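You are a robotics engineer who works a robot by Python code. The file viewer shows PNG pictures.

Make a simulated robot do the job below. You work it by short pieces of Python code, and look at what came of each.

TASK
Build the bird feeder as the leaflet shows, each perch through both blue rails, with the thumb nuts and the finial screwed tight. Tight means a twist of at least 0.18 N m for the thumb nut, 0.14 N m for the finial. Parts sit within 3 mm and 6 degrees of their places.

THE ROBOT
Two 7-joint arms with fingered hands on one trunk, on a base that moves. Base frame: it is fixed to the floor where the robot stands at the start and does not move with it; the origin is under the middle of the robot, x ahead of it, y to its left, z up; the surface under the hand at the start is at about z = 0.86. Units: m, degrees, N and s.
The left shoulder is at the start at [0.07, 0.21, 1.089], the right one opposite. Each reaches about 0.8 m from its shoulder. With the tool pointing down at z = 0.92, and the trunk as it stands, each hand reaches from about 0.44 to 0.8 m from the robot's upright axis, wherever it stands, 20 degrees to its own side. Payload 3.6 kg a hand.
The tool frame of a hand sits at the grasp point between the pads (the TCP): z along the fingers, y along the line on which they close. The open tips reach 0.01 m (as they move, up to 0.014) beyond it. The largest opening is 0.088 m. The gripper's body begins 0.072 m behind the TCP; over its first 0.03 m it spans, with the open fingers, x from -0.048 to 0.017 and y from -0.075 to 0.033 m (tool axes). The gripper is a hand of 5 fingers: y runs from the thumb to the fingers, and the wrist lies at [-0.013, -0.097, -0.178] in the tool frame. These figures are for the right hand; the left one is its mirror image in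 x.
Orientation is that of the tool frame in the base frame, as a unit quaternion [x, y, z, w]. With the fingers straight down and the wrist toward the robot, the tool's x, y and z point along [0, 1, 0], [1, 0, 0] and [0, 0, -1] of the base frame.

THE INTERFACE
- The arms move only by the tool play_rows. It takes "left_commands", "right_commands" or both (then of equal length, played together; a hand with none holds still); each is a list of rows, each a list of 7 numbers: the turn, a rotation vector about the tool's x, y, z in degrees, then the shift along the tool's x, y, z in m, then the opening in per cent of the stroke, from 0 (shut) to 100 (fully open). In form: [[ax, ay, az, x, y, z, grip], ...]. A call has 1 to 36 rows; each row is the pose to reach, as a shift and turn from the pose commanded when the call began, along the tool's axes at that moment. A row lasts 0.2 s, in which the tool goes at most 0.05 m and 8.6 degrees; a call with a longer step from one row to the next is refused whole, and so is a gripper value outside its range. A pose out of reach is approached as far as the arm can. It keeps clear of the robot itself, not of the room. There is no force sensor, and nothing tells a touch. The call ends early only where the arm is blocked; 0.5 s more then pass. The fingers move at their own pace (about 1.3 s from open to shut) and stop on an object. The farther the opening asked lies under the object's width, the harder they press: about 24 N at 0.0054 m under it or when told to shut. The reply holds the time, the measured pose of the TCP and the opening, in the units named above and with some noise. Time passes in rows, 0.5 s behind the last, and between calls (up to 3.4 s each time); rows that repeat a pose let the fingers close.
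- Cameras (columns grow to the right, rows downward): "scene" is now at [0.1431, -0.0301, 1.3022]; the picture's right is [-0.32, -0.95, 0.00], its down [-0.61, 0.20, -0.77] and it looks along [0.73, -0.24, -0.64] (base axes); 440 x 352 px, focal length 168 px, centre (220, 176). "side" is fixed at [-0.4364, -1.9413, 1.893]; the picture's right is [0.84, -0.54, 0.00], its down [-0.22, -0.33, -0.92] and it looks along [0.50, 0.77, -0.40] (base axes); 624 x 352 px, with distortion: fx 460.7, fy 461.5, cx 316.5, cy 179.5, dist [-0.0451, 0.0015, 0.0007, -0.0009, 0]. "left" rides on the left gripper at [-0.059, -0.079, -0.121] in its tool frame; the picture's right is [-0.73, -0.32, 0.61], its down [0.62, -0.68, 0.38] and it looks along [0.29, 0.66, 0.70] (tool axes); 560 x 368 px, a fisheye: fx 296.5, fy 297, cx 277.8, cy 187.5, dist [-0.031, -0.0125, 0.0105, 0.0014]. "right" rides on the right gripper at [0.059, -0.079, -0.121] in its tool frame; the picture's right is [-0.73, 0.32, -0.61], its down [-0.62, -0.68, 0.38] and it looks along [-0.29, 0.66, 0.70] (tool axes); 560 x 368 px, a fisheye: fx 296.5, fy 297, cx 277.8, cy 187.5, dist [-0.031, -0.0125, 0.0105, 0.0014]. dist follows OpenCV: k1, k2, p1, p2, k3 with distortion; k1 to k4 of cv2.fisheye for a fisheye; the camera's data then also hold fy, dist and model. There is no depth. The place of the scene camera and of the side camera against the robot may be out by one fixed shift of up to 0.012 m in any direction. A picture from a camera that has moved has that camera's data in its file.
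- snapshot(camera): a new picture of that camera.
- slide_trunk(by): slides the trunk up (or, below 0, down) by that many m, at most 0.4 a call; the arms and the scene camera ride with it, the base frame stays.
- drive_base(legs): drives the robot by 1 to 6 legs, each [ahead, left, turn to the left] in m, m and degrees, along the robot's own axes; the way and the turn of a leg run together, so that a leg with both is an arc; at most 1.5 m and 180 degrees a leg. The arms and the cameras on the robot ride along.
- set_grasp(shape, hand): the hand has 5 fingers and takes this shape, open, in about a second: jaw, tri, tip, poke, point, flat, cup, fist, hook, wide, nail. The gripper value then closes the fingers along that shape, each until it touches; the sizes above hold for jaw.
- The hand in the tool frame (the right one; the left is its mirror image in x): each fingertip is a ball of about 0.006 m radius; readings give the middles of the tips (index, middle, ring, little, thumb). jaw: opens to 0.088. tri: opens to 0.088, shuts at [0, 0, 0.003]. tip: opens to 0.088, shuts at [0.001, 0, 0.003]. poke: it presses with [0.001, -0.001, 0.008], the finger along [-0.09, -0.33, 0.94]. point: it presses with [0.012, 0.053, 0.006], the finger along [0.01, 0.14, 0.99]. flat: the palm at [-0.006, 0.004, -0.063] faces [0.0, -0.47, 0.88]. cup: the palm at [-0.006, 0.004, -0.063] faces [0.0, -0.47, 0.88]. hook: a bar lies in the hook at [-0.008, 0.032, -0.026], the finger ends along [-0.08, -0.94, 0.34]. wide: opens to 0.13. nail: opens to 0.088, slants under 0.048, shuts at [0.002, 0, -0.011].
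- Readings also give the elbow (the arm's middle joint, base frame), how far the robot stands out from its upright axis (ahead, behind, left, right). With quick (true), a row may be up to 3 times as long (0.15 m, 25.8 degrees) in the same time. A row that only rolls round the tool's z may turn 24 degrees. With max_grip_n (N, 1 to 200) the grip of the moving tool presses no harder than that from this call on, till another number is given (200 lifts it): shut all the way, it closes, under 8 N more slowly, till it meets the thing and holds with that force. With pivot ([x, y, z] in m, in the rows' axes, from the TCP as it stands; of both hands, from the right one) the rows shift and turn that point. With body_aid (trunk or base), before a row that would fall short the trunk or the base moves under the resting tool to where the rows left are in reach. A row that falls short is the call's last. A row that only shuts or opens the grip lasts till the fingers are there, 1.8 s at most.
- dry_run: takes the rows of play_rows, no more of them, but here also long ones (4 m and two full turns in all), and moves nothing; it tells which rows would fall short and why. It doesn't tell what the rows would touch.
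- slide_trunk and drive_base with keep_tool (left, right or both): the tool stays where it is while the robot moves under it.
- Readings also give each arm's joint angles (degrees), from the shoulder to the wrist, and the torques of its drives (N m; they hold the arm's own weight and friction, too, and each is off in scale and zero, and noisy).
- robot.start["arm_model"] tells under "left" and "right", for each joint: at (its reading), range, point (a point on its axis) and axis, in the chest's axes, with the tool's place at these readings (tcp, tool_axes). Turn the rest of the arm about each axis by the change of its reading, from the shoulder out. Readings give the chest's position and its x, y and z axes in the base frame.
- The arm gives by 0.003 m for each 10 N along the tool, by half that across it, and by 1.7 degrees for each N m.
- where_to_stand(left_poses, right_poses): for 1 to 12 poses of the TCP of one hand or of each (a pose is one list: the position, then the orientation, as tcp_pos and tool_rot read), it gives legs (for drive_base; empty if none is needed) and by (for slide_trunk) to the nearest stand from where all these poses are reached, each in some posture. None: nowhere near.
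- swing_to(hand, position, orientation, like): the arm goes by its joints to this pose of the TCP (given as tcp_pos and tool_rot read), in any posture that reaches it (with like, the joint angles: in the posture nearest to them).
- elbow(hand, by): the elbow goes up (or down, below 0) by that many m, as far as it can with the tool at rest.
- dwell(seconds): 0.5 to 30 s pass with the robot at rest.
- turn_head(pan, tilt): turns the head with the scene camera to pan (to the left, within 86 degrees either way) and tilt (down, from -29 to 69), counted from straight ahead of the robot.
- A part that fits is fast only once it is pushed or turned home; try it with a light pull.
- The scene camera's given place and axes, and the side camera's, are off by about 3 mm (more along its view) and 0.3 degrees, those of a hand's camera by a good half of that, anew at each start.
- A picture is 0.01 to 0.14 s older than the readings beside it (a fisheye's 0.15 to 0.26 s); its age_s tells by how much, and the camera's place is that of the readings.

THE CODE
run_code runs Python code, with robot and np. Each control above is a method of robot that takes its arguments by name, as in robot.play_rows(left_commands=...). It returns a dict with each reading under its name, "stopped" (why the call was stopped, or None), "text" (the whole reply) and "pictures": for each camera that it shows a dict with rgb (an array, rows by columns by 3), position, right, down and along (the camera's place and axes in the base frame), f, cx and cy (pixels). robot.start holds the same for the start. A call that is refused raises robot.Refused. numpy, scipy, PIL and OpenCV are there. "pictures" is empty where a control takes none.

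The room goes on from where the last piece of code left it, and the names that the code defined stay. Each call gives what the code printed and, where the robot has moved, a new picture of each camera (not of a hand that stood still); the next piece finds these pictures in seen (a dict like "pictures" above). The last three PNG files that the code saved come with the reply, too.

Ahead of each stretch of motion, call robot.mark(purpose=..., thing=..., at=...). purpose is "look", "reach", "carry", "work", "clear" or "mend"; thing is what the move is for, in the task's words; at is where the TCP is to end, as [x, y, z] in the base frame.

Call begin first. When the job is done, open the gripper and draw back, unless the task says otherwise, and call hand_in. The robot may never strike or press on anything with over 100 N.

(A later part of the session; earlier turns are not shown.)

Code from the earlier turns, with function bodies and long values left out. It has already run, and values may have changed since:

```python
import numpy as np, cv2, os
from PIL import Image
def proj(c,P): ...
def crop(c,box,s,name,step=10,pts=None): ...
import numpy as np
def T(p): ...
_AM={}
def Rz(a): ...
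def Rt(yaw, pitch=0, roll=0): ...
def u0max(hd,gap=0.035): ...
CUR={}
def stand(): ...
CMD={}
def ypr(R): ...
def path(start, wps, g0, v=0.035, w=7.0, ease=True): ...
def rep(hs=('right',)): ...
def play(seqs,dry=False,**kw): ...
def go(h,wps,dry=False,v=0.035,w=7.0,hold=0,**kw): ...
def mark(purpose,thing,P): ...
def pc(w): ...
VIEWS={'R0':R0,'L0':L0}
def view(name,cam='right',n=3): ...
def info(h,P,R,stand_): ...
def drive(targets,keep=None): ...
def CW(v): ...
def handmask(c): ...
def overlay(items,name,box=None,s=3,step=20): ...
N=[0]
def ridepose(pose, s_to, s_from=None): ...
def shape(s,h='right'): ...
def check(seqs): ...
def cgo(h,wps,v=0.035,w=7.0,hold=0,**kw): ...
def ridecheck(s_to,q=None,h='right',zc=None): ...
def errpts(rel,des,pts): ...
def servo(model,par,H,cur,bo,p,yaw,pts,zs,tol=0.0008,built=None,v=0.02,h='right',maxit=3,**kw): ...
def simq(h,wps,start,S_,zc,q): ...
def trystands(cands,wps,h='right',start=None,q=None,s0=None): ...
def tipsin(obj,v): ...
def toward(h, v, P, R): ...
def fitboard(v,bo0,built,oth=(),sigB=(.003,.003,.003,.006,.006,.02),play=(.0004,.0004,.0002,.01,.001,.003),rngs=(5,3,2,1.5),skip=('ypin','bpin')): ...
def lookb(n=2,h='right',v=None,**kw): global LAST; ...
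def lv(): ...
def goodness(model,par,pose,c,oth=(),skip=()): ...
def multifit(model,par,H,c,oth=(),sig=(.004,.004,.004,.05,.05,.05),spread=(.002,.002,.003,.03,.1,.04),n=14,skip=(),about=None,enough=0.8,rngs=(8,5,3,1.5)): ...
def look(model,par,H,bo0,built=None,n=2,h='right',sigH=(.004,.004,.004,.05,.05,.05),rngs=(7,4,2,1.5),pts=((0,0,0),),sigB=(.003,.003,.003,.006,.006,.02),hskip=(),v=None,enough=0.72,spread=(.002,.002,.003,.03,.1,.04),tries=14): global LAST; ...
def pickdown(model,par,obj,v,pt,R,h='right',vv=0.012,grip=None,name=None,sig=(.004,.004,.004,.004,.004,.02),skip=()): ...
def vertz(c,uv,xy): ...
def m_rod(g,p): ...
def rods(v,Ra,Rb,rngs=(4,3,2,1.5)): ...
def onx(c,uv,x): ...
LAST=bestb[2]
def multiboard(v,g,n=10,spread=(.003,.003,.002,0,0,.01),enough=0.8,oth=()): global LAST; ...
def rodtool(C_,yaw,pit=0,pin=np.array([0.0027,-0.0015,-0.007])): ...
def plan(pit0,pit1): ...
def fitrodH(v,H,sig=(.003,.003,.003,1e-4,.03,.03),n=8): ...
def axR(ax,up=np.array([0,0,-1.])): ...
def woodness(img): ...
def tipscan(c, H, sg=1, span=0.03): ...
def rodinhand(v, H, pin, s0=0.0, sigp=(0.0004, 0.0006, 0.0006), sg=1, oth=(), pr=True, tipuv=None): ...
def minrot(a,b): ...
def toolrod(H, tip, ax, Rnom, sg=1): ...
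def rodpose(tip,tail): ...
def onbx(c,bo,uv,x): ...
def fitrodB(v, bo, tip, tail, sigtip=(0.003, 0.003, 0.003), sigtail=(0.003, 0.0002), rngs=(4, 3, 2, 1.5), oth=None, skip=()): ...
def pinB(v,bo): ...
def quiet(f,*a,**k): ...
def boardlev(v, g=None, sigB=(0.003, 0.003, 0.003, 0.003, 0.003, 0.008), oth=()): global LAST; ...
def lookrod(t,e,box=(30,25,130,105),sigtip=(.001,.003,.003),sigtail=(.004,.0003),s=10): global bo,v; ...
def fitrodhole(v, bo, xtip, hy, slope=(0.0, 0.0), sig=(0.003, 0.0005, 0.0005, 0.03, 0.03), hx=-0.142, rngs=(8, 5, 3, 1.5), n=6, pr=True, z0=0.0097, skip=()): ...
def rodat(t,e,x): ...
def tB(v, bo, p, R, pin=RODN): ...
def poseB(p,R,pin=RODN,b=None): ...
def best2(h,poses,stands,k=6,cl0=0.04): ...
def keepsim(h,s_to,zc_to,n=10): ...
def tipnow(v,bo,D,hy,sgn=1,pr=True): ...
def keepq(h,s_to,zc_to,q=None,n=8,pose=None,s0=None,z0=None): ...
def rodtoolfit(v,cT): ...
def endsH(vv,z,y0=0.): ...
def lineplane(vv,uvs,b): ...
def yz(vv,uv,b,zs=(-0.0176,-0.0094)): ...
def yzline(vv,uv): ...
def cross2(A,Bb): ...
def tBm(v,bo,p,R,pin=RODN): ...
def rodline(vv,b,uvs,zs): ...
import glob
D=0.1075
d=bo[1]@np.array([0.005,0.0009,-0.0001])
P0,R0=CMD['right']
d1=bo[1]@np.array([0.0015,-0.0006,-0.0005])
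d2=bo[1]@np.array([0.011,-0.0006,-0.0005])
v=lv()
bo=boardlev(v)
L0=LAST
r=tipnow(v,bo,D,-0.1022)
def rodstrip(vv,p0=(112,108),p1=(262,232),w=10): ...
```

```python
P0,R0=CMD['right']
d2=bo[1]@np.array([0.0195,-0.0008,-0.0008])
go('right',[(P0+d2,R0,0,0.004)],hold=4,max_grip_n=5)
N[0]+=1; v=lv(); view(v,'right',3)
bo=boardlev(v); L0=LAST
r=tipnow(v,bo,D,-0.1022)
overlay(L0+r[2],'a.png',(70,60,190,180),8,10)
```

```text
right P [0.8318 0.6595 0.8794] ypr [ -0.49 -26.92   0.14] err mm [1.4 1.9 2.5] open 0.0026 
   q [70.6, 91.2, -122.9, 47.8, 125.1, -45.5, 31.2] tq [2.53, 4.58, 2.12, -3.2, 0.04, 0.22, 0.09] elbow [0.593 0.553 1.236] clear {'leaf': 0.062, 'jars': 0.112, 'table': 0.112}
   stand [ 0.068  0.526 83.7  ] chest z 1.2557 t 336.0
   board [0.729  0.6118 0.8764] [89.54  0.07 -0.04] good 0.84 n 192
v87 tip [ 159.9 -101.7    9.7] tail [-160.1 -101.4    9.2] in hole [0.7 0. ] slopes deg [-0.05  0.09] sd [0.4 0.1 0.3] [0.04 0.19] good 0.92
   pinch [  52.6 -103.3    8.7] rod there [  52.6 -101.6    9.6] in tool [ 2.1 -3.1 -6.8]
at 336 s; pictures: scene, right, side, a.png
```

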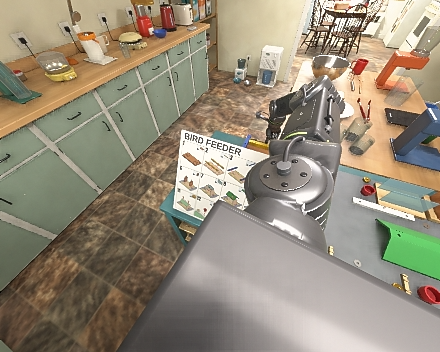

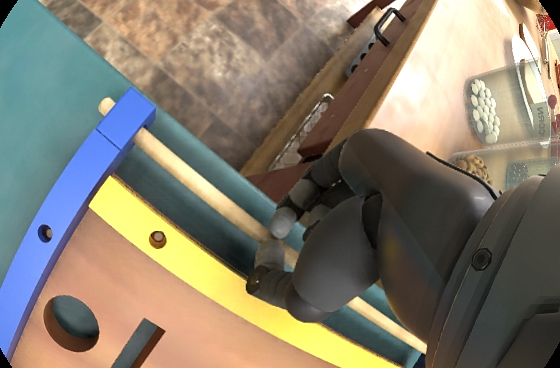

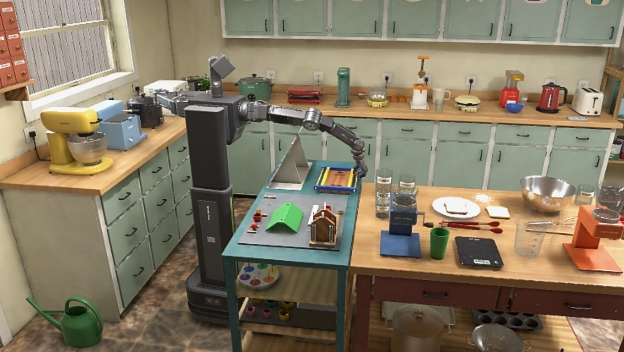

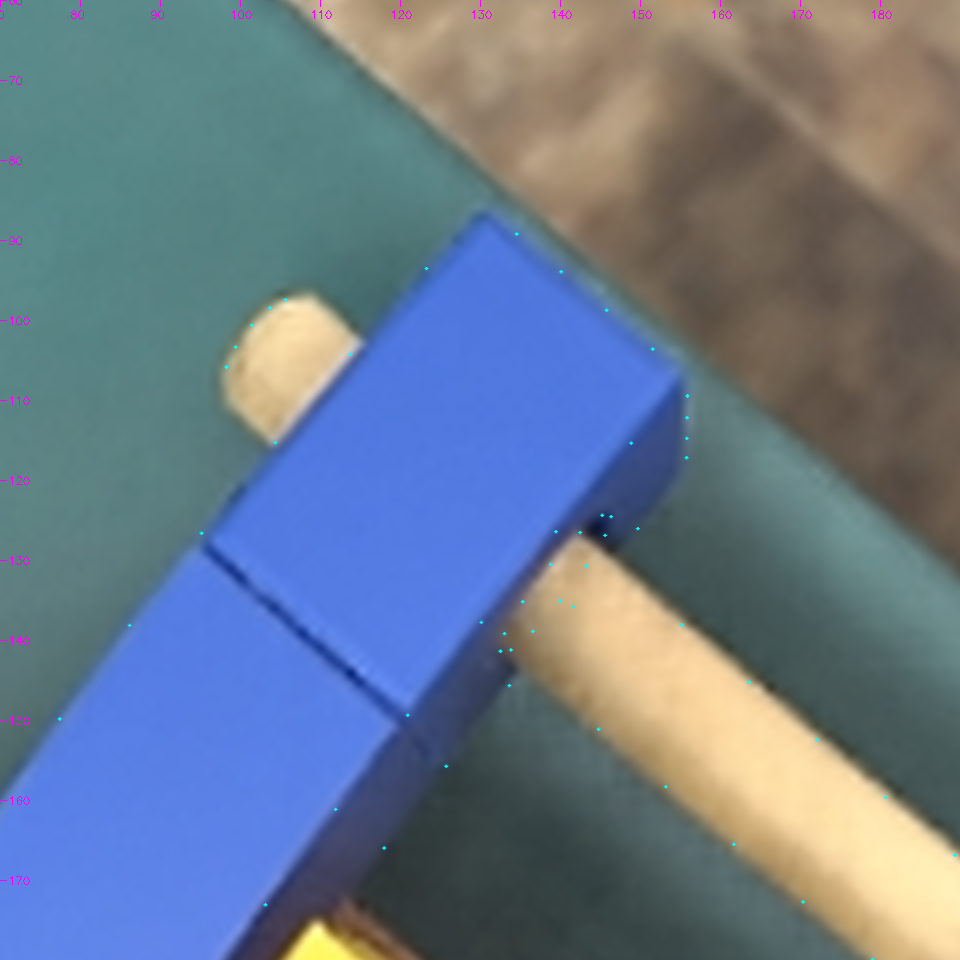

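```python
import os,time
print(os.getcwd())
for f in sorted(glob.glob('/workdir/*.png')+glob.glob('*.png'),key=os.path.getmtime): print(f,Image.open(f).size,end='; ')
print(); print(list(VIEWS.keys()))
```

```text
/workdir/runs/start0
c.png (1440, 480); b.png (880, 704); a.png (960, 960); 
['R0', 'L0', 'y1a', 'y1b', 'y1c', 'y1d', 'y1e', 'y1f', 'leaf1', 'y1g', 'leaf2', 'y1h', 'v1', 'v2', 'v3', 'v4', 'v5', 'v6', 'v7', 'v8', 'v9', 'v10', 'v11', 'v12', 'y2a', 'y2b', 'y2c', 'y2d', 'v13', 'v14', 'v15', 'v16', 'v17', 'v18', 'b1a', 'b1b', 'b1c', 'v19', 'v20', 'v21', 'v22', 'v23', 'v24', 'v25', 'v26', 'b2a', 'v27', 'b2c', 'v28', 'v29', 'v30', 'v31', 'v32', 'p0', 'p1', 'p2', 'p3', 'p4', 'p5', 'p6', 'p7', 'p8', 'p9', 'p10', 'p11', 'p12', 'p13', 'p14', 'v33', 't0', 'v34', 'v35', 'v36', 'v37', 'v38', 'v39', 'v40', 'v41', 'v42', 'v43', 'v44', 'v45', 'v46', 'v47', 'v48', 'v49', 'v50', 'v51', 'v52', 'v53', 'v54', 'v55', 'v56', 'v57', 'v58', 'v59', 'v60', 'v61', 'v62', 'v63', 'v64', 'v65', 'v66', 'v67', 'v68', 'v69', 'v70', 'v71', 'v72', 'v73', 'v74', 'v75', 'v76', 'v77', 'v78', 'v79', 'v80', 'v81', 'v82', 'sc', 'v83', 'v84', 'v85', 'v86', 'v87']
at 336 s; pictures: none, as the robot has not moved
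```

```python
for k in ('leaf1','leaf2','L0','R0'):
    c=VIEWS[k]; print(k,c.get('hand'),c['rgb'].shape,T(c['position']).round(3),T(c['along']).round(2))
crop(VIEWS['leaf1'],(0,0,VIEWS['leaf1']['rgb'].shape[1],VIEWS['leaf1']['rgb'].shape[0]),3,'a.png',500)
crop(VIEWS['leaf2'],(0,0,VIEWS['leaf2']['rgb'].shape[1],VIEWS['leaf2']['rgb'].shape[0]),3,'b.png',500)
```

```text
leaf1 left (368, 560, 3) [0.168 0.679 1.135] [ 0.68  0.59 -0.43]
leaf2 left (368, 560, 3) [0.221 0.78  1.136] [ 0.68  0.59 -0.43]
L0 left (368, 560, 3) [0.277 0.411 1.236] [ 0.3   0.65 -0.7 ]
R0 right (368, 560, 3) [0.448 0.151 1.19 ] [ 0.68  0.22 -0.7 ]
at 336 s; pictures: a.png, b.png
```

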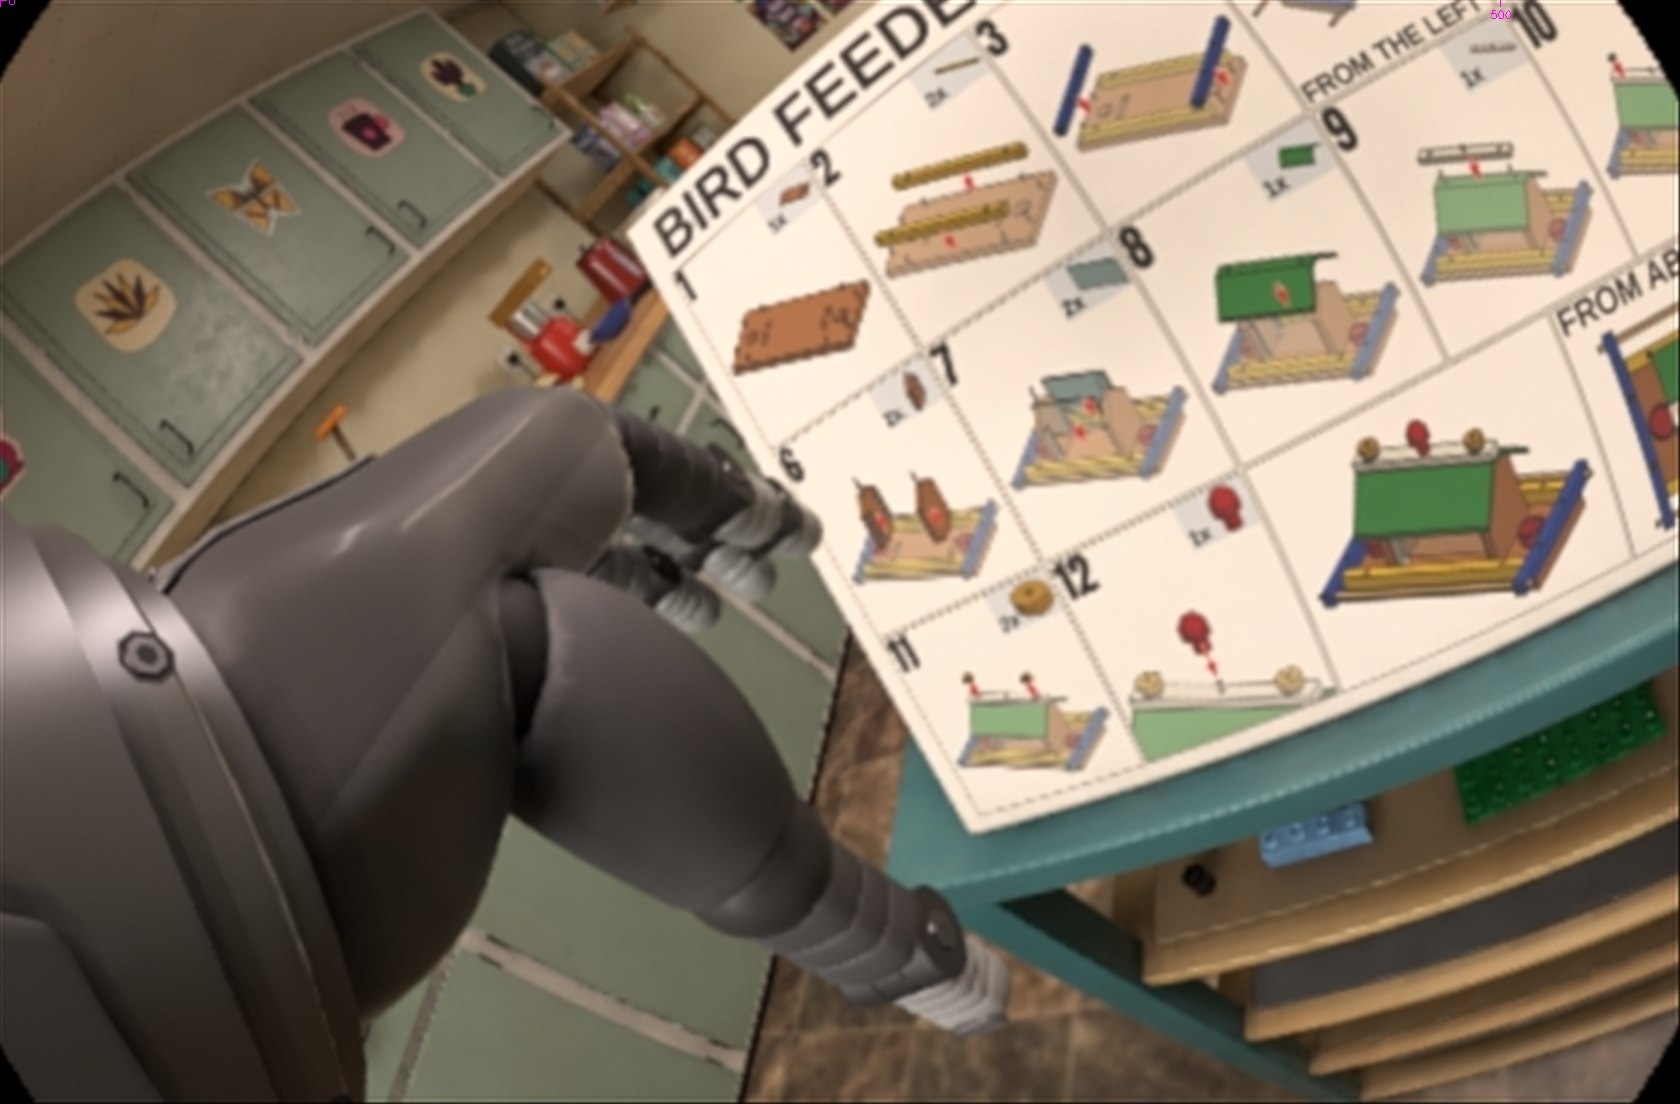

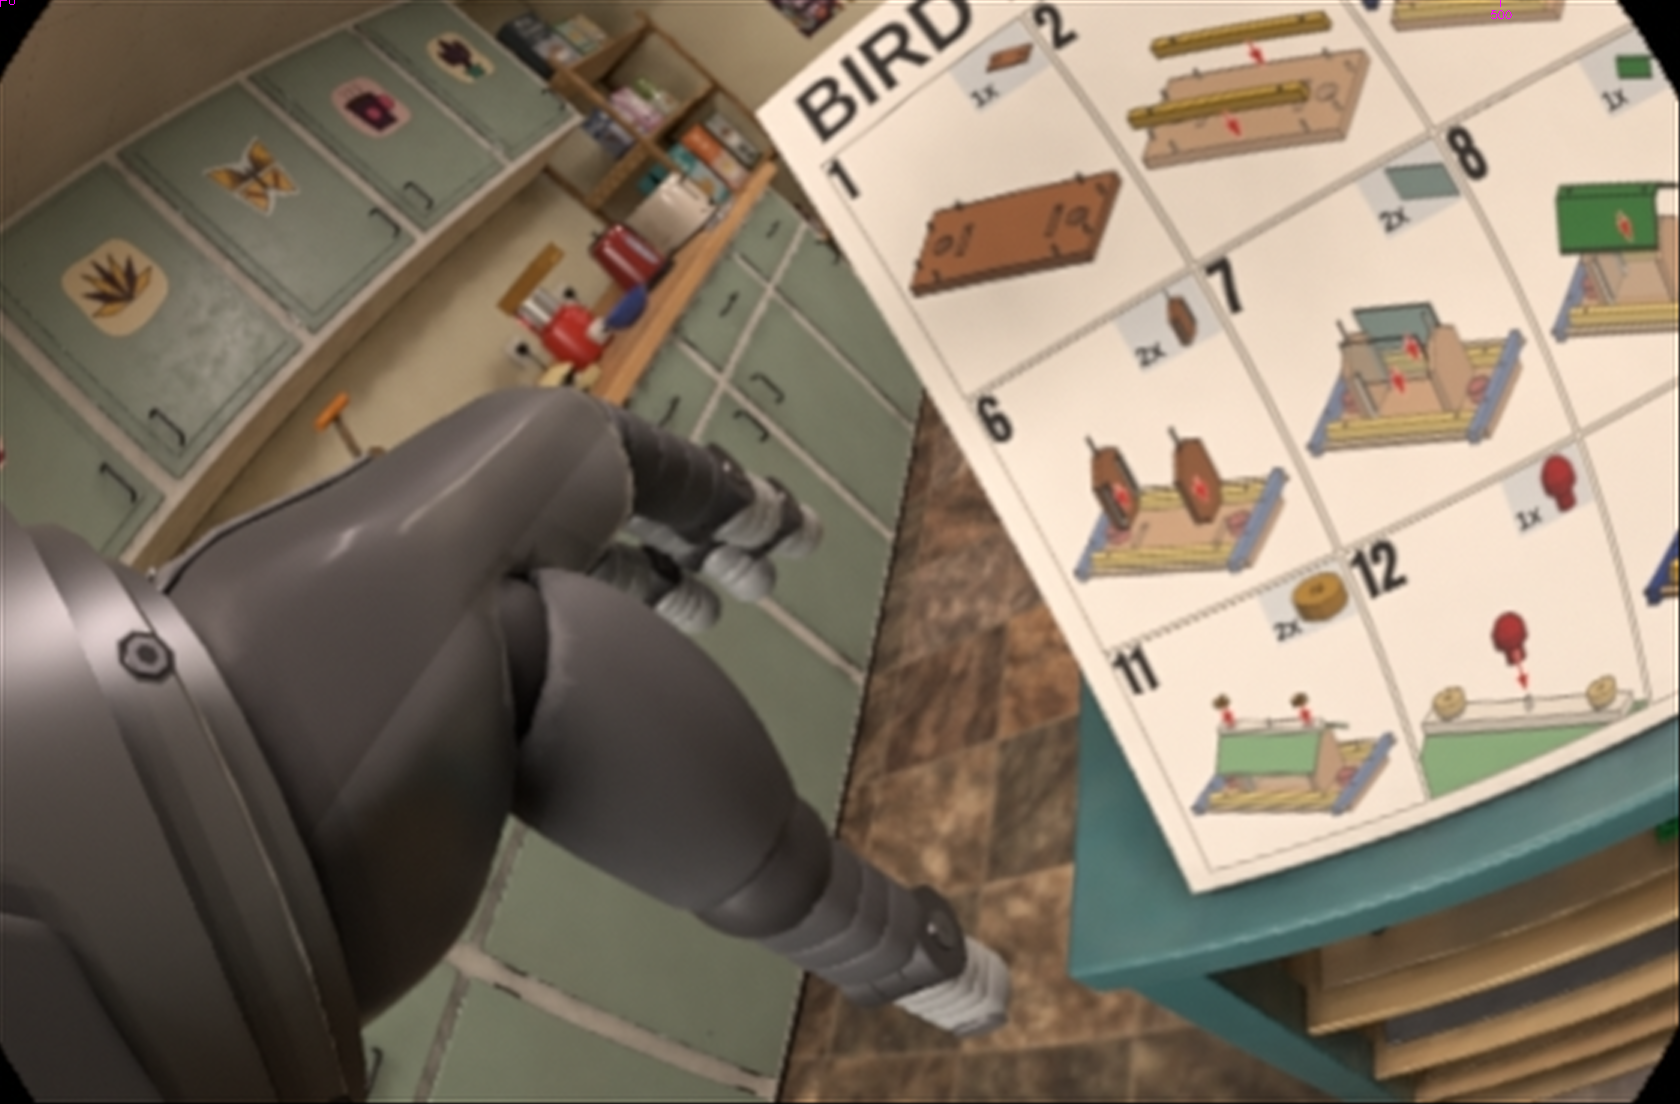

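```python
BO=(np.array([0.7295,0.611,0.876]),Rz(89.4))
m_=_AM['right']; print('pts',m_['pt'].round(3)); print('ax',m_['ax'].round(3)); print(m_['tcp'],m_['at'])
print('q7 axis in tool',(m_['R'].T@m_['ax'][6]).round(3),'pt',(m_['R'].T@(m_['pt'][6]-m_['tcp'])).round(4),'wrist',(m_['R'].T@(m_['pt'][5]-m_['tcp'])).round(4))
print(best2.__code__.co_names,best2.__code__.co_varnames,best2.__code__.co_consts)
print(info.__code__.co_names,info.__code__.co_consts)
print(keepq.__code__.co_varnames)
print([round(u0max(h),3) for h in (0,15,30,45,60,75,90)])
```

```text
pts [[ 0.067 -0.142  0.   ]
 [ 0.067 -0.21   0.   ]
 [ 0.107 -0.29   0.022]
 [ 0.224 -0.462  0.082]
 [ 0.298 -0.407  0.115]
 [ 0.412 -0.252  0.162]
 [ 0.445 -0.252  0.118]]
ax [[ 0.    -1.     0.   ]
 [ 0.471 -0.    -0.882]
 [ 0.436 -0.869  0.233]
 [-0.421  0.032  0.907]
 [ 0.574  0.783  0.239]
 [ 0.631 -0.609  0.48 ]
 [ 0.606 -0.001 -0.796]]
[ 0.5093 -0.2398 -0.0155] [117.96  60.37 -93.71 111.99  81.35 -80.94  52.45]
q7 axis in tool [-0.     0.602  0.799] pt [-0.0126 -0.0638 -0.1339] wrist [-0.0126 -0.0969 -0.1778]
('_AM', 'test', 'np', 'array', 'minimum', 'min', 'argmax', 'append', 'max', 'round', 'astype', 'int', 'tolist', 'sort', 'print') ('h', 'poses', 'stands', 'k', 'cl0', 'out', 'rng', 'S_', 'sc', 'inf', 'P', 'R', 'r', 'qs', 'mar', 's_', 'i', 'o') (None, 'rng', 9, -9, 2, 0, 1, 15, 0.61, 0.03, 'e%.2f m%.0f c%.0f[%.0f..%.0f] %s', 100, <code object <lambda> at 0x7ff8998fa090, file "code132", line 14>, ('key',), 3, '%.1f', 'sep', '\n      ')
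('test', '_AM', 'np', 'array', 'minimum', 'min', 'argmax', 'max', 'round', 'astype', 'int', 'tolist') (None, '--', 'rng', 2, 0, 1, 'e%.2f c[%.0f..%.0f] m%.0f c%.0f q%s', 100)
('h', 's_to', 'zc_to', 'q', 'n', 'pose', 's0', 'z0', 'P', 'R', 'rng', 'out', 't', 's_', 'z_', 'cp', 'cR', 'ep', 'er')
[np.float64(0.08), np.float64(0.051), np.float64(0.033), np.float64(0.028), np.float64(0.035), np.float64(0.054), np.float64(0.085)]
at 336 s; pictures: none, as the robot has not moved
```

```python
stands=[(u0max(hd)-0.003,v0,hd,zc) for hd in (45,55,65,75,85) for v0 in (0.25,0.3,0.35,0.4,0.45) for zc in (1.2,1.26,1.32)]
pB=(np.array([0.725,0.235,0.892]),Rt(30,-10)); pL=(np.array([0.731,0.723,0.895]),Rt(10,-10))
best2('right',[pB,pL],stands,k=6)
pA=(np.array([0.41,0.10,0.892]),Rt(-20,-10)); pR=(np.array([0.728,0.499,0.895]),Rt(0,-10))
stands=[(u0max(hd)-du,v0,hd,zc) for hd in (0,20,45,65) for du in (0.003,0.06) for v0 in (0.25,0.35,0.45,0.55) for zc in (1.2,1.26,1.32)]
best2('right',[pA,pR],stands,k=6)
```

```text
[ 0.051  0.35  75.     1.26 ]
      1.1
      e0.47 m18 c5[5..5] [77, 129, -126, 88, 111, -18, -11]
      e0.55 m23 c6[-4..7] [86, 58, -124, 58, 78, -49, 79]
[ 0.037  0.45  65.     1.26 ]
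      1.1
      e0.51 m21 c5[5..5] [90, 125, -126, 75, 116, -31, -30]
      e0.53 m23 c6[-4..7] [88, 59, -124, 68, 71, -48, 80]
[ 0.037  0.4   65.     1.26 ]
      1.1
      e0.49 m25 c5[5..5] [73, 117, -122, 82, 123, -20, -23]
      e0.56 m19 c6[-6..6] [88, 49, -128, 56, 82, -46, 76]
[ 0.051  0.4   75.     1.26 ]
      1.1
      e0.49 m17 c5[5..5] [73, 129, -130, 81, 146, -18, -45]
      e0.52 m27 c6[-3..8] [86, 69, -120, 71, 69, -50, 83]
[ 0.071  0.35  85.     1.26 ]
      1.1
      e0.48 m19 c5[5..5] [8, 105, -128, 87, 96, 45, 52]
      e0.52 m29 c7[0..8] [83, 77, -117, 72, 68, -52, 86]
[ 0.071  0.3   85.     1.26 ]
      1.1
      e0.46 m39 c5[4..5] [-9, 108, -107, 93, 101, 41, 49]
      e0.55 m27 c6[-2..7] [84, 67, -120, 59, 76, -50, 82]
[ 0.041  0.55  20.     1.26 ]
      1.4
      e0.36 m27 c12[12..12] [64, 120, -115, 117, 37, -27, 75]
      e0.53 m22 c6[-0..6] [89, 35, -125, 67, 74, -43, 68]
[ 0.041  0.55  20.     1.2  ]
      1.4
      e0.34 m21 c12[12..12] [44, 126, -96, 123, 45, -22, 75]
      e0.51 m22 c6[5..6] [84, 42, -101, 74, 65, -59, 62]
[ 0.041  0.55  20.     1.32 ]
      1.3
      e0.39 m35 c12[12..12] [42, 105, -110, 109, -1, -22, 122]
      e0.55 m21 c5[-2..5] [81, 30, -126, 58, 75, -36, 68]
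[-0.032  0.45  45.     1.26 ]
      1.3
      e0.35 m23 c12[12..12] [37, 123, -118, 120, -12, -25, 149]
      e0.55 m26 c5[2..5] [85, 55, -121, 60, 78, -43, 65]
[ 0.025  0.45  45.     1.26 ]
      1.1
      e0.32 m17 c12[12..12] [43, 128, -130, 126, -23, -29, 152]
      e0.49 m31 c8[6..8] [85, 63, -116, 80, 62, -50, 80]
[-0.02  0.55 65.    1.32]
      1.1
      e0.50 m17 c12[12..12] [-46, 0, 99, 80, 54, -64, -21]
      e0.52 m51 c6[5..6] [-15, 92, -42, 71, 76, -20, 69]
at 336 s; pictures: none, as the robot has not moved
```

```python
q=np.array(CUR['right_joint angles']); S=stand(); zc=CUR['chest position'][2]
P0,R0=CMD['right']
def simchain(h,wps,start,S_,zc,q,pr=True):
    st=start
    for w in wps:
        q,*r=simq(h,[w],st,S_,zc,q); st=w[:2]
        if pr: print('    ',np.round(w[0],3),ypr(w[1]).round(0),q.round(0),r)
    return q
for S1 in [(0.05,0.38,75),(0.066,0.36,84),(0.037,0.42,66)]:
    hov=(np.array([0.725,0.245,0.975]),Rt(25,-8))
    rp=ridepose(hov,S1); print(S1,rp[0].round(3),ypr(rp[1]).round(1))
    q1=simchain('right',[(P0+[0,0,0.05],R0,0),(rp[0],rp[1],0)],CMD['right'],S,zc,q)
    simchain('right',[(np.array([0.725,0.235,0.892]),Rt(25,-8),0),(np.array([0.725,0.235,0.96]),Rt(25,-8),0),(np.array([0.731,0.723,0.96]),Rt(15,-8),0),(np.array([0.731,0.723,0.89]),Rt(15,-8),0)],hov,S1,zc,q1)
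```

```text
(0.05, 0.38, 75) [0.756 0.495 0.975] [33.7 -8.  -0. ]
     [0.83  0.658 0.927] [ -1. -27.  -0.] [  77.   98. -112.   54.  107.  -55.   38.] [26, 0.067, 'leaf', 0.0001]
     [0.756 0.495 0.975] [34. -8. -0.] [  81.  143. -109.   95.   96.  -37.   -0.] [4, 0.081, 'leaf', 0.0002]
     [0.725 0.235 0.892] [25. -8. -0.] [  91.  139. -123.   87.   94.  -29.   -4.] [6, 0.044, 'panes', 0.0]
     [0.725 0.235 0.96 ] [25. -8. -0.] [  83.  143. -111.   93.   97.  -35.   -3.] [4, 0.077, 'panes', 0.0]
     [0.731 0.723 0.96 ] [15. -8. -0.] [ 80.  73. -97.  75.  62. -62.  73.] [8, 0.071, 'leaf', 0.0]
     [0.731 0.723 0.89 ] [15. -8. -0.] [  72.   68. -100.   68.   62.  -52.   77.] [24, 0.047, 'leaf', 0.0]
(0.066, 0.36, 84) [0.727 0.408 0.975] [24.7 -8.  -0. ]
     [0.83  0.658 0.927] [ -1. -27.  -0.] [  77.   98. -112.   54.  107.  -55.   38.] [26, 0.067, 'leaf', 0.0001]
     [0.727 0.408 0.975] [25. -8. -0.] [  61.  146. -119.   96.  132.  -17.  -22.] [1, 0.08, 'leaf', 0.0001]
     [0.725 0.235 0.892] [25. -8. -0.] [  75.  141. -132.   88.  130.  -12.  -26.] [3, 0.044, 'panes', 0.0]
     [0.725 0.235 0.96 ] [25. -8. -0.] [  64.  146. -122.   94.  132.  -17.  -24.] [1, 0.077, 'panes', 0.0]
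     [0.731 0.723 0.96 ] [15. -8. -0.] [-57. 145. -31.  82. 163.  -9.  43.] [1, 0.096, 'leaf', 0.0002]
     [0.731 0.723 0.89 ] [15. -8. -0.] [-65. 129.  -9.  75.  96. -18.  94.] [1, 0.076, 'leaf', 0.0001]
(0.037, 0.42, 66) [0.777 0.568 0.975] [42.7 -8.  -0. ]
     [0.83  0.658 0.927] [ -1. -27.  -0.] [  77.   98. -112.   54.  107.  -55.   38.] [26, 0.067, 'leaf', 0.0001]
     [0.777 0.568 0.975] [43. -8. -0.] [  83.  132. -107.   91.   97.  -39.   -4.] [15, 0.079, 'leaf', 0.0001]
     [0.725 0.235 0.892] [25. -8. -0.] [  93.  128. -124.   82.   98.  -30.   -9.] [16, 0.044, 'panes', 0.0]
     [0.725 0.235 0.96 ] [25. -8. -0.] [  84.  132. -110.   88.   98.  -37.   -7.] [15, 0.077, 'panes', 0.0]
     [0.731 0.723 0.96 ] [15. -8. -0.] [ 79.  65. -95.  73.  62. -62.  70.] [18, 0.062, 'leaf', 0.0]
     [0.731 0.723 0.89 ] [15. -8. -0.] [ 72.  60. -97.  65.  61. -53.  72.] [23, 0.033, 'leaf', 0.0]
at 336 s; pictures: none, as the robot has not moved
```

```python
S1=(0.04,0.43,68)
hov=(np.array([0.725,0.245,0.975]),Rt(25,-8))
rp=ridepose(hov,S1); print(rp[0].round(3),ypr(rp[1]).round(1))
P0,R0=CMD['right']
mark('clear','far perch',P0+[0,0,0.05])
s=[(P0,R0,pc(0.019))]*5+path((P0,R0),[(P0+[0,0,0.012],R0,pc(0.019),0.006),(P0+[0,0,0.05],R0,pc(0.019),0.02)],pc(0.019))
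s+=[s[-1]]*3
assert check({'right':s}); play({'right':s},max_grip_n=5)
N[0]+=1; v=lv(); view(v,'right',3); bo=boardlev(v); L0=LAST
t,e,it=fitrodhole(v,bo,0.160,-0.1022,sig=(.002,.0005,.0005,.003,.003),n=2)
overlay(L0+it,'a.png',(0,0,560,368),2,50)
```

```text
[0.778 0.533 0.975] [40.7 -8.  -0. ]
right P [0.831  0.6578 0.9278] ypr [ -0.58 -26.89   0.23] err mm [0.5 0.1 0.9] open 0.0193 
   q [74.1, 99.0, -110.1, 55.1, 107.7, -54.6, 37.7] tq [2.18, 4.64, 3.53, -1.75, 0.0, 0.17, 0.07] elbow [0.588 0.516 1.253] clear {'leaf': 0.074, 'jars': 0.115}
   stand [ 0.068  0.526 83.7  ] chest z 1.2557 t 339.4
   board [0.73   0.6105 0.8764] [89.51 -0.05 -0.04] good 0.89 n 303
v88 tip [ 159.8 -101.9   10.2] tail [-160.2 -102.     9.9] in hole [0.2 0.2] slopes deg [0.03 0.06] sd [0.4 0.1 0.5] [0.04 0.17] good 0.92
at 339 s; pictures: scene, right, side, a.png
```

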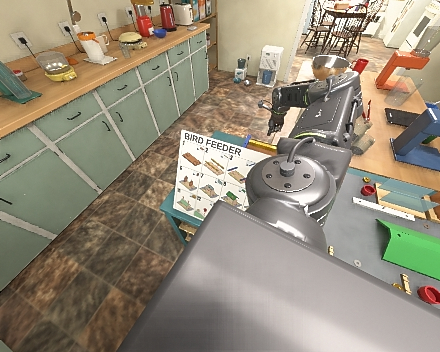

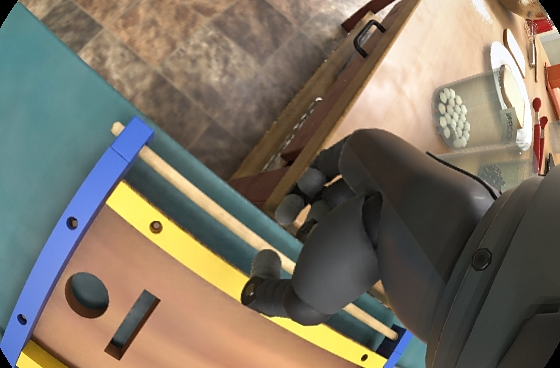

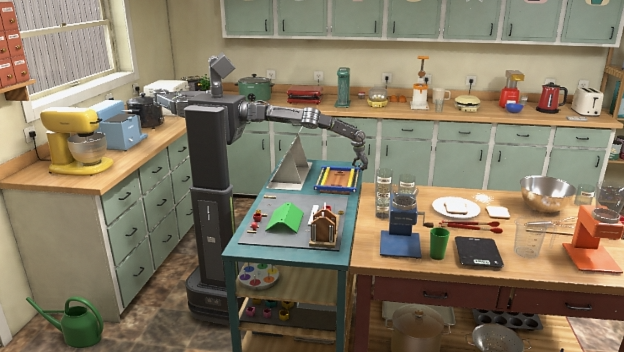

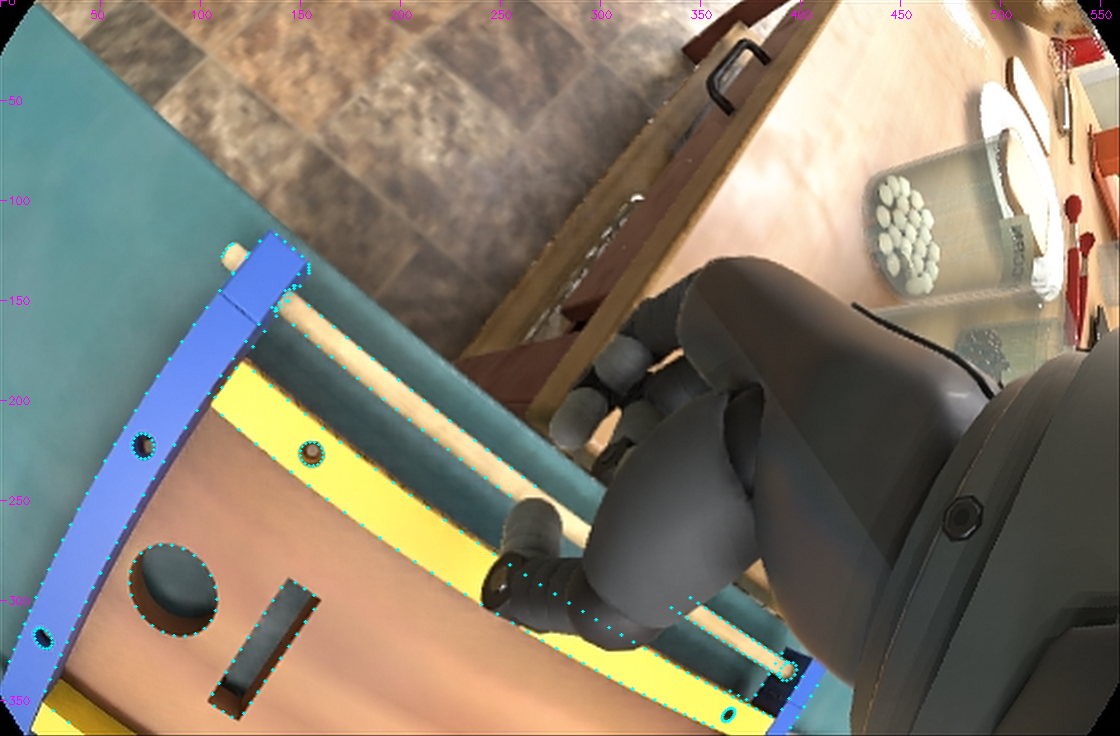

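```python
mark('reach','red cup',hov[0])
cgo('right',[(rp[0],rp[1],pc(0.06))],v=0.03,w=6,hold=0,max_grip_n=12)
shape('tri')
N[0]+=1; v=lv(); view(v,'right',3); bo=boardlev(v); L0=LAST
t,e,it=fitrodhole(v,bo,0.160,0.1022,sig=(.002,.0005,.0005,.003,.003),n=2)
overlay(L0+it,'a.png',(0,0,560,368),2,50)
print(ridecheck(S1))
```

```text
right P [0.7767 0.5343 0.9759] ypr [40.57 -7.78 -0.05] err mm [-1.2  1.1  0.9] open 0.0596 
   q [81.2, 136.5, -107.9, 89.8, 101.7, -37.1, -8.9] tq [-4.82, 2.1, 5.57, -0.64, 0.04, 0.42, 0.05] elbow [0.494 0.349 1.279] clear {'leaf': 0.11}
   stand [ 0.068  0.526 83.7  ] chest z 1.2579 t 341.9
   board [0.7287 0.6089 0.8757] [89.36  0.07 -0.26] good 0.96 n 490
v89 tip [161.1 102.4   9.8] tail [-158.9  103.     9.9] in hole [0.8 0.2] slopes deg [-0.11 -0.02] sd [1.  0.2 0.5] [0.07 0.15] good 0.84
{'leaf': 0.112, 'jars': 0.151, 'grinder': 0.258, 'gables': 0.168, 'panes': 0.129, 'table': 0.204}
at 343 s; pictures: scene, right, side, a.png
```

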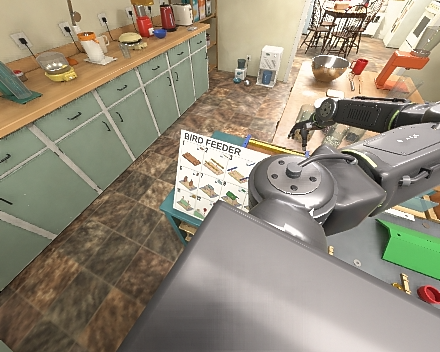

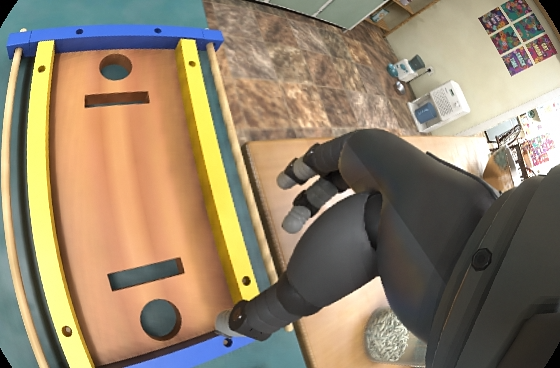

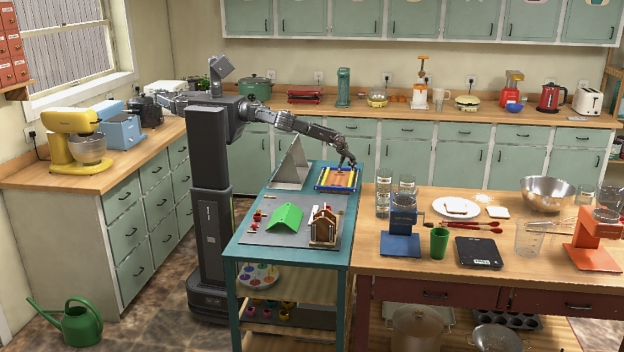

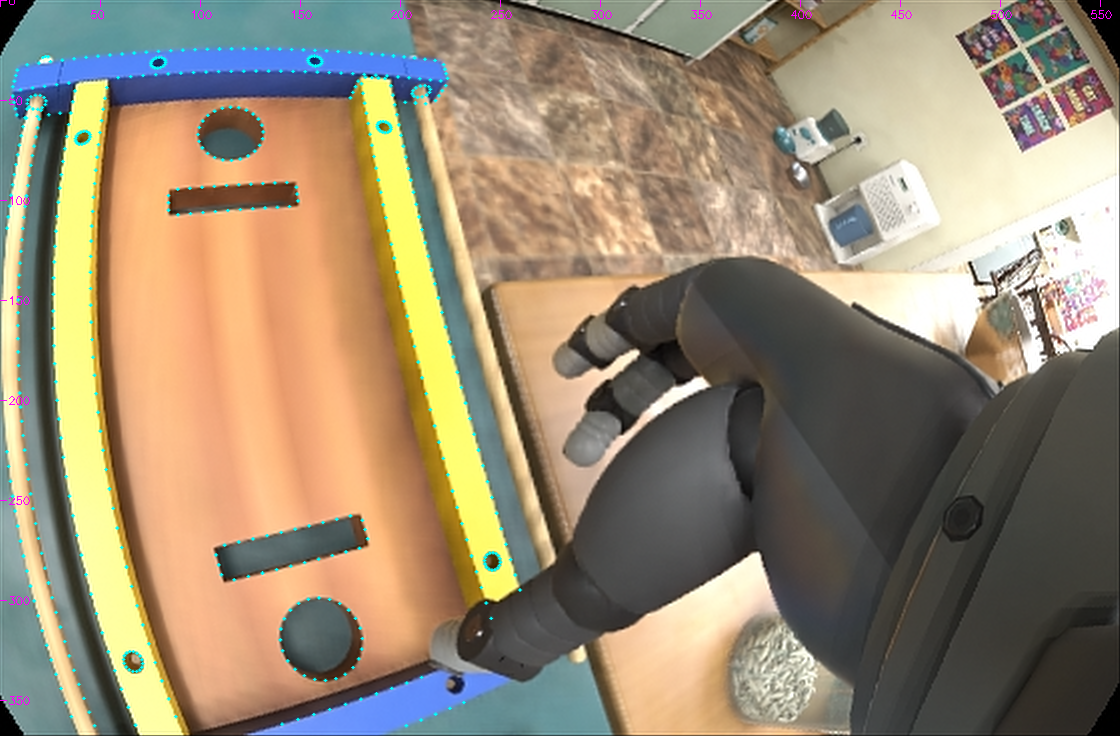

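```python
drive([S1])
rep(('right','left'))
N[0]+=1; v=lv(); view(v,'right',3)
crop(VIEWS[v],(0,0,560,368),2,'a.png',50)
print(CMD['right'][0],np.array(VIEWS[v]['tips']).round(4))
```

```text
left P [0.0826 0.9909 1.0942] ypr [52.57 15.03  0.15] err mm [0. 0. 0.] open 0.0878 
   q [91.3, 61.5, -94.7, 124.5, 43.3, -55.8, 63.7] tq [12.4, -0.11, 7.91, -0.44, -0.49, 0.34, 0.07] elbow [-0.3    0.831  1.257] clear {}
right P [0.7225 0.2394 0.9757] ypr [24.25 -7.78 -0.1 ] err mm [0. 0. 0.] open 0.0825 
   q [81.1, 136.5, -107.8, 89.7, 101.7, -37.2, -8.8] tq [-5.12, 1.83, 5.56, -0.48, 0.1, 0.43, 0.1] elbow [0.398 0.143 1.281] clear {}
   stand [ 0.038  0.433 67.7  ] chest z 1.2567 t 344.6
right P [0.7225 0.2394 0.9757] ypr [24.25 -7.78 -0.1 ] err mm [0. 0. 0.] open 0.0825 
   q [81.1, 136.5, -107.8, 89.7, 101.7, -37.2, -8.8] tq [-5.12, 1.83, 5.56, -0.48, 0.1, 0.43, 0.1] elbow [0.398 0.143 1.281] clear {}
left P [0.0826 0.9909 1.0942] ypr [52.57 15.03  0.15] err mm [0. 0. 0.] open 0.0878 
   q [91.3, 61.5, -94.7, 124.5, 43.3, -55.8, 63.7] tq [12.4, -0.11, 7.91, -0.44, -0.49, 0.34, 0.07] elbow [-0.3    0.831  1.257] clear {}
   stand [ 0.038  0.433 67.7  ] chest z 1.2567 t 344.6
[0.7225064  0.23940372 0.9757    ] [[ 0.0071  0.0482  0.0033]
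 [-0.0077  0.0503  0.0028]
 [-0.0211 -0.0055 -0.047 ]
 [-0.0306 -0.0068 -0.0518]
 [-0.0002 -0.0502  0.0006]]
at 345 s; pictures: scene, right, left, side, a.png
```

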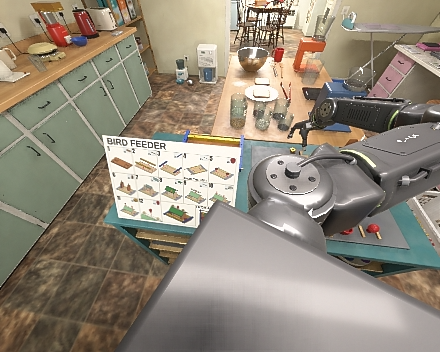

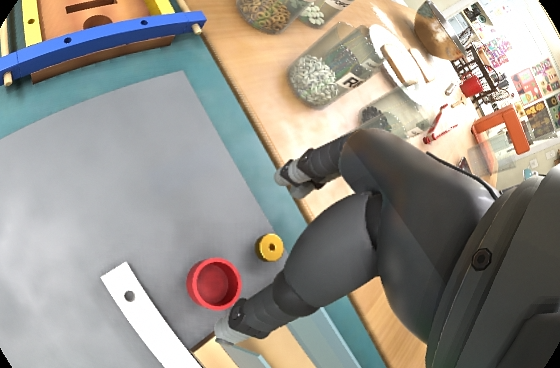

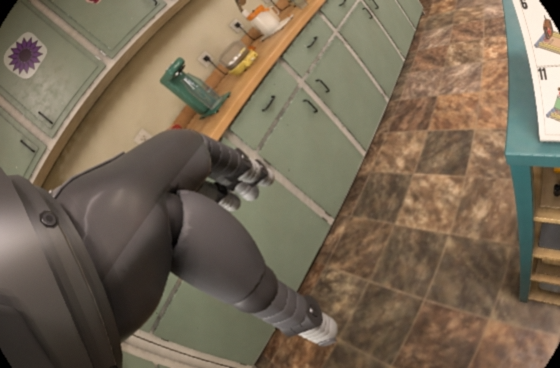

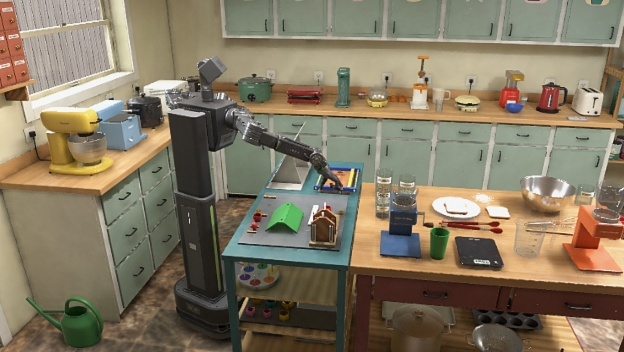

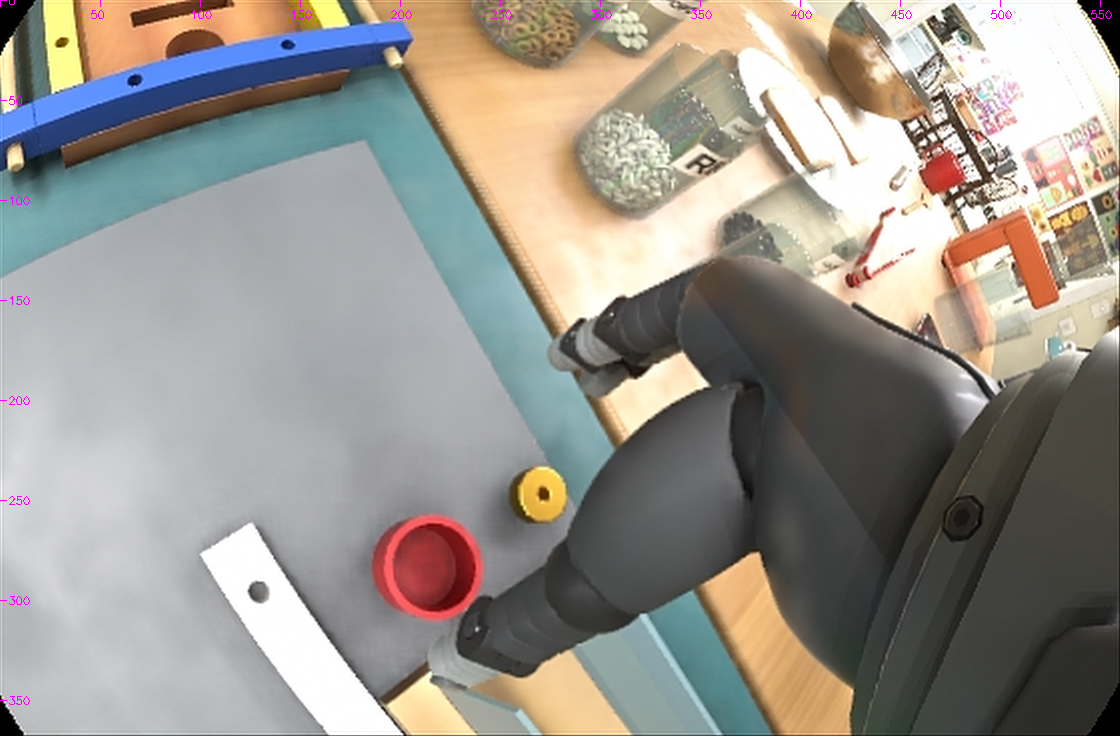

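```python
def findviews(P,rad=0.04,k=8,minang=0,name='a.png',S=260,keys=None,hands=('right',)):
    P=np.array(P,float); L=[]
    for n_,c0 in VIEWS.items():
        if c0.get('hand') not in hands or (keys and n_ not in keys): continue
        c=CW(n_); d=P-c['position']; D_=np.linalg.norm(d)
        if d@c['along']<0.3*D_: continue
        uv=proj(c,P[None])[0]
        if not(15<uv[0]<545 and 15<uv[1]<353) or handmask(c0)[int(uv[1]),int(uv[0])]: continue
        ang=np.degrees(np.arccos(-d[2]/D_))
        if ang<minang: continue
        L.append((D_,n_,uv,ang,np.degrees(np.arctan2(d[1],d[0]))))
    L.sort(key=lambda x:x[0]); out=[]; ims=[]
    for D_,n_,uv,ang,az in L:
        if any(np.linalg.norm(CW(n_)['position']-CW(o)['position'])<0.025 for o in out): continue
        out.append(n_); c=CW(n_)
        # upright pinhole view
        z=(P-c['position'])/D_; x=np.cross(z,[0,0,1.]); x/=np.linalg.norm(x); y=np.cross(z,x); t=np.linspace(-rad,rad,S)
        Q=P+t[None,:,None]*x+t[:,None,None]*y; q_=proj(c,Q.reshape(-1,3)).reshape(S,S,2).astype(np.float32)
        im=cv2.remap(np.asarray(c['rgb']),q_[...,0],q_[...,1],cv2.INTER_CUBIC); cv2.putText(im,'%s d%.2f t%.0f az%.0f'%(n_,D_,ang,az),(2,14),0,0.5,(255,0,255),1); ims.append(im)
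        if len(out)>=k: break
    while len(ims)%4: ims.append(np.zeros((S,S,3),np.uint8))
    Image.fromarray(np.concatenate([np.concatenate(ims[i:i+4],1) for i in range(0,len(ims),4)],0)).save(name); return out
print(findviews((0.725,0.235,0.88),0.04,8,35,'a.png',300))
print(findviews((0.41,0.10,0.88),0.04,8,25,'b.png',300))
```

```text
['R0']
['y2b', 'y2a', 'b2c']
at 345 s; pictures: a.png, b.png
```

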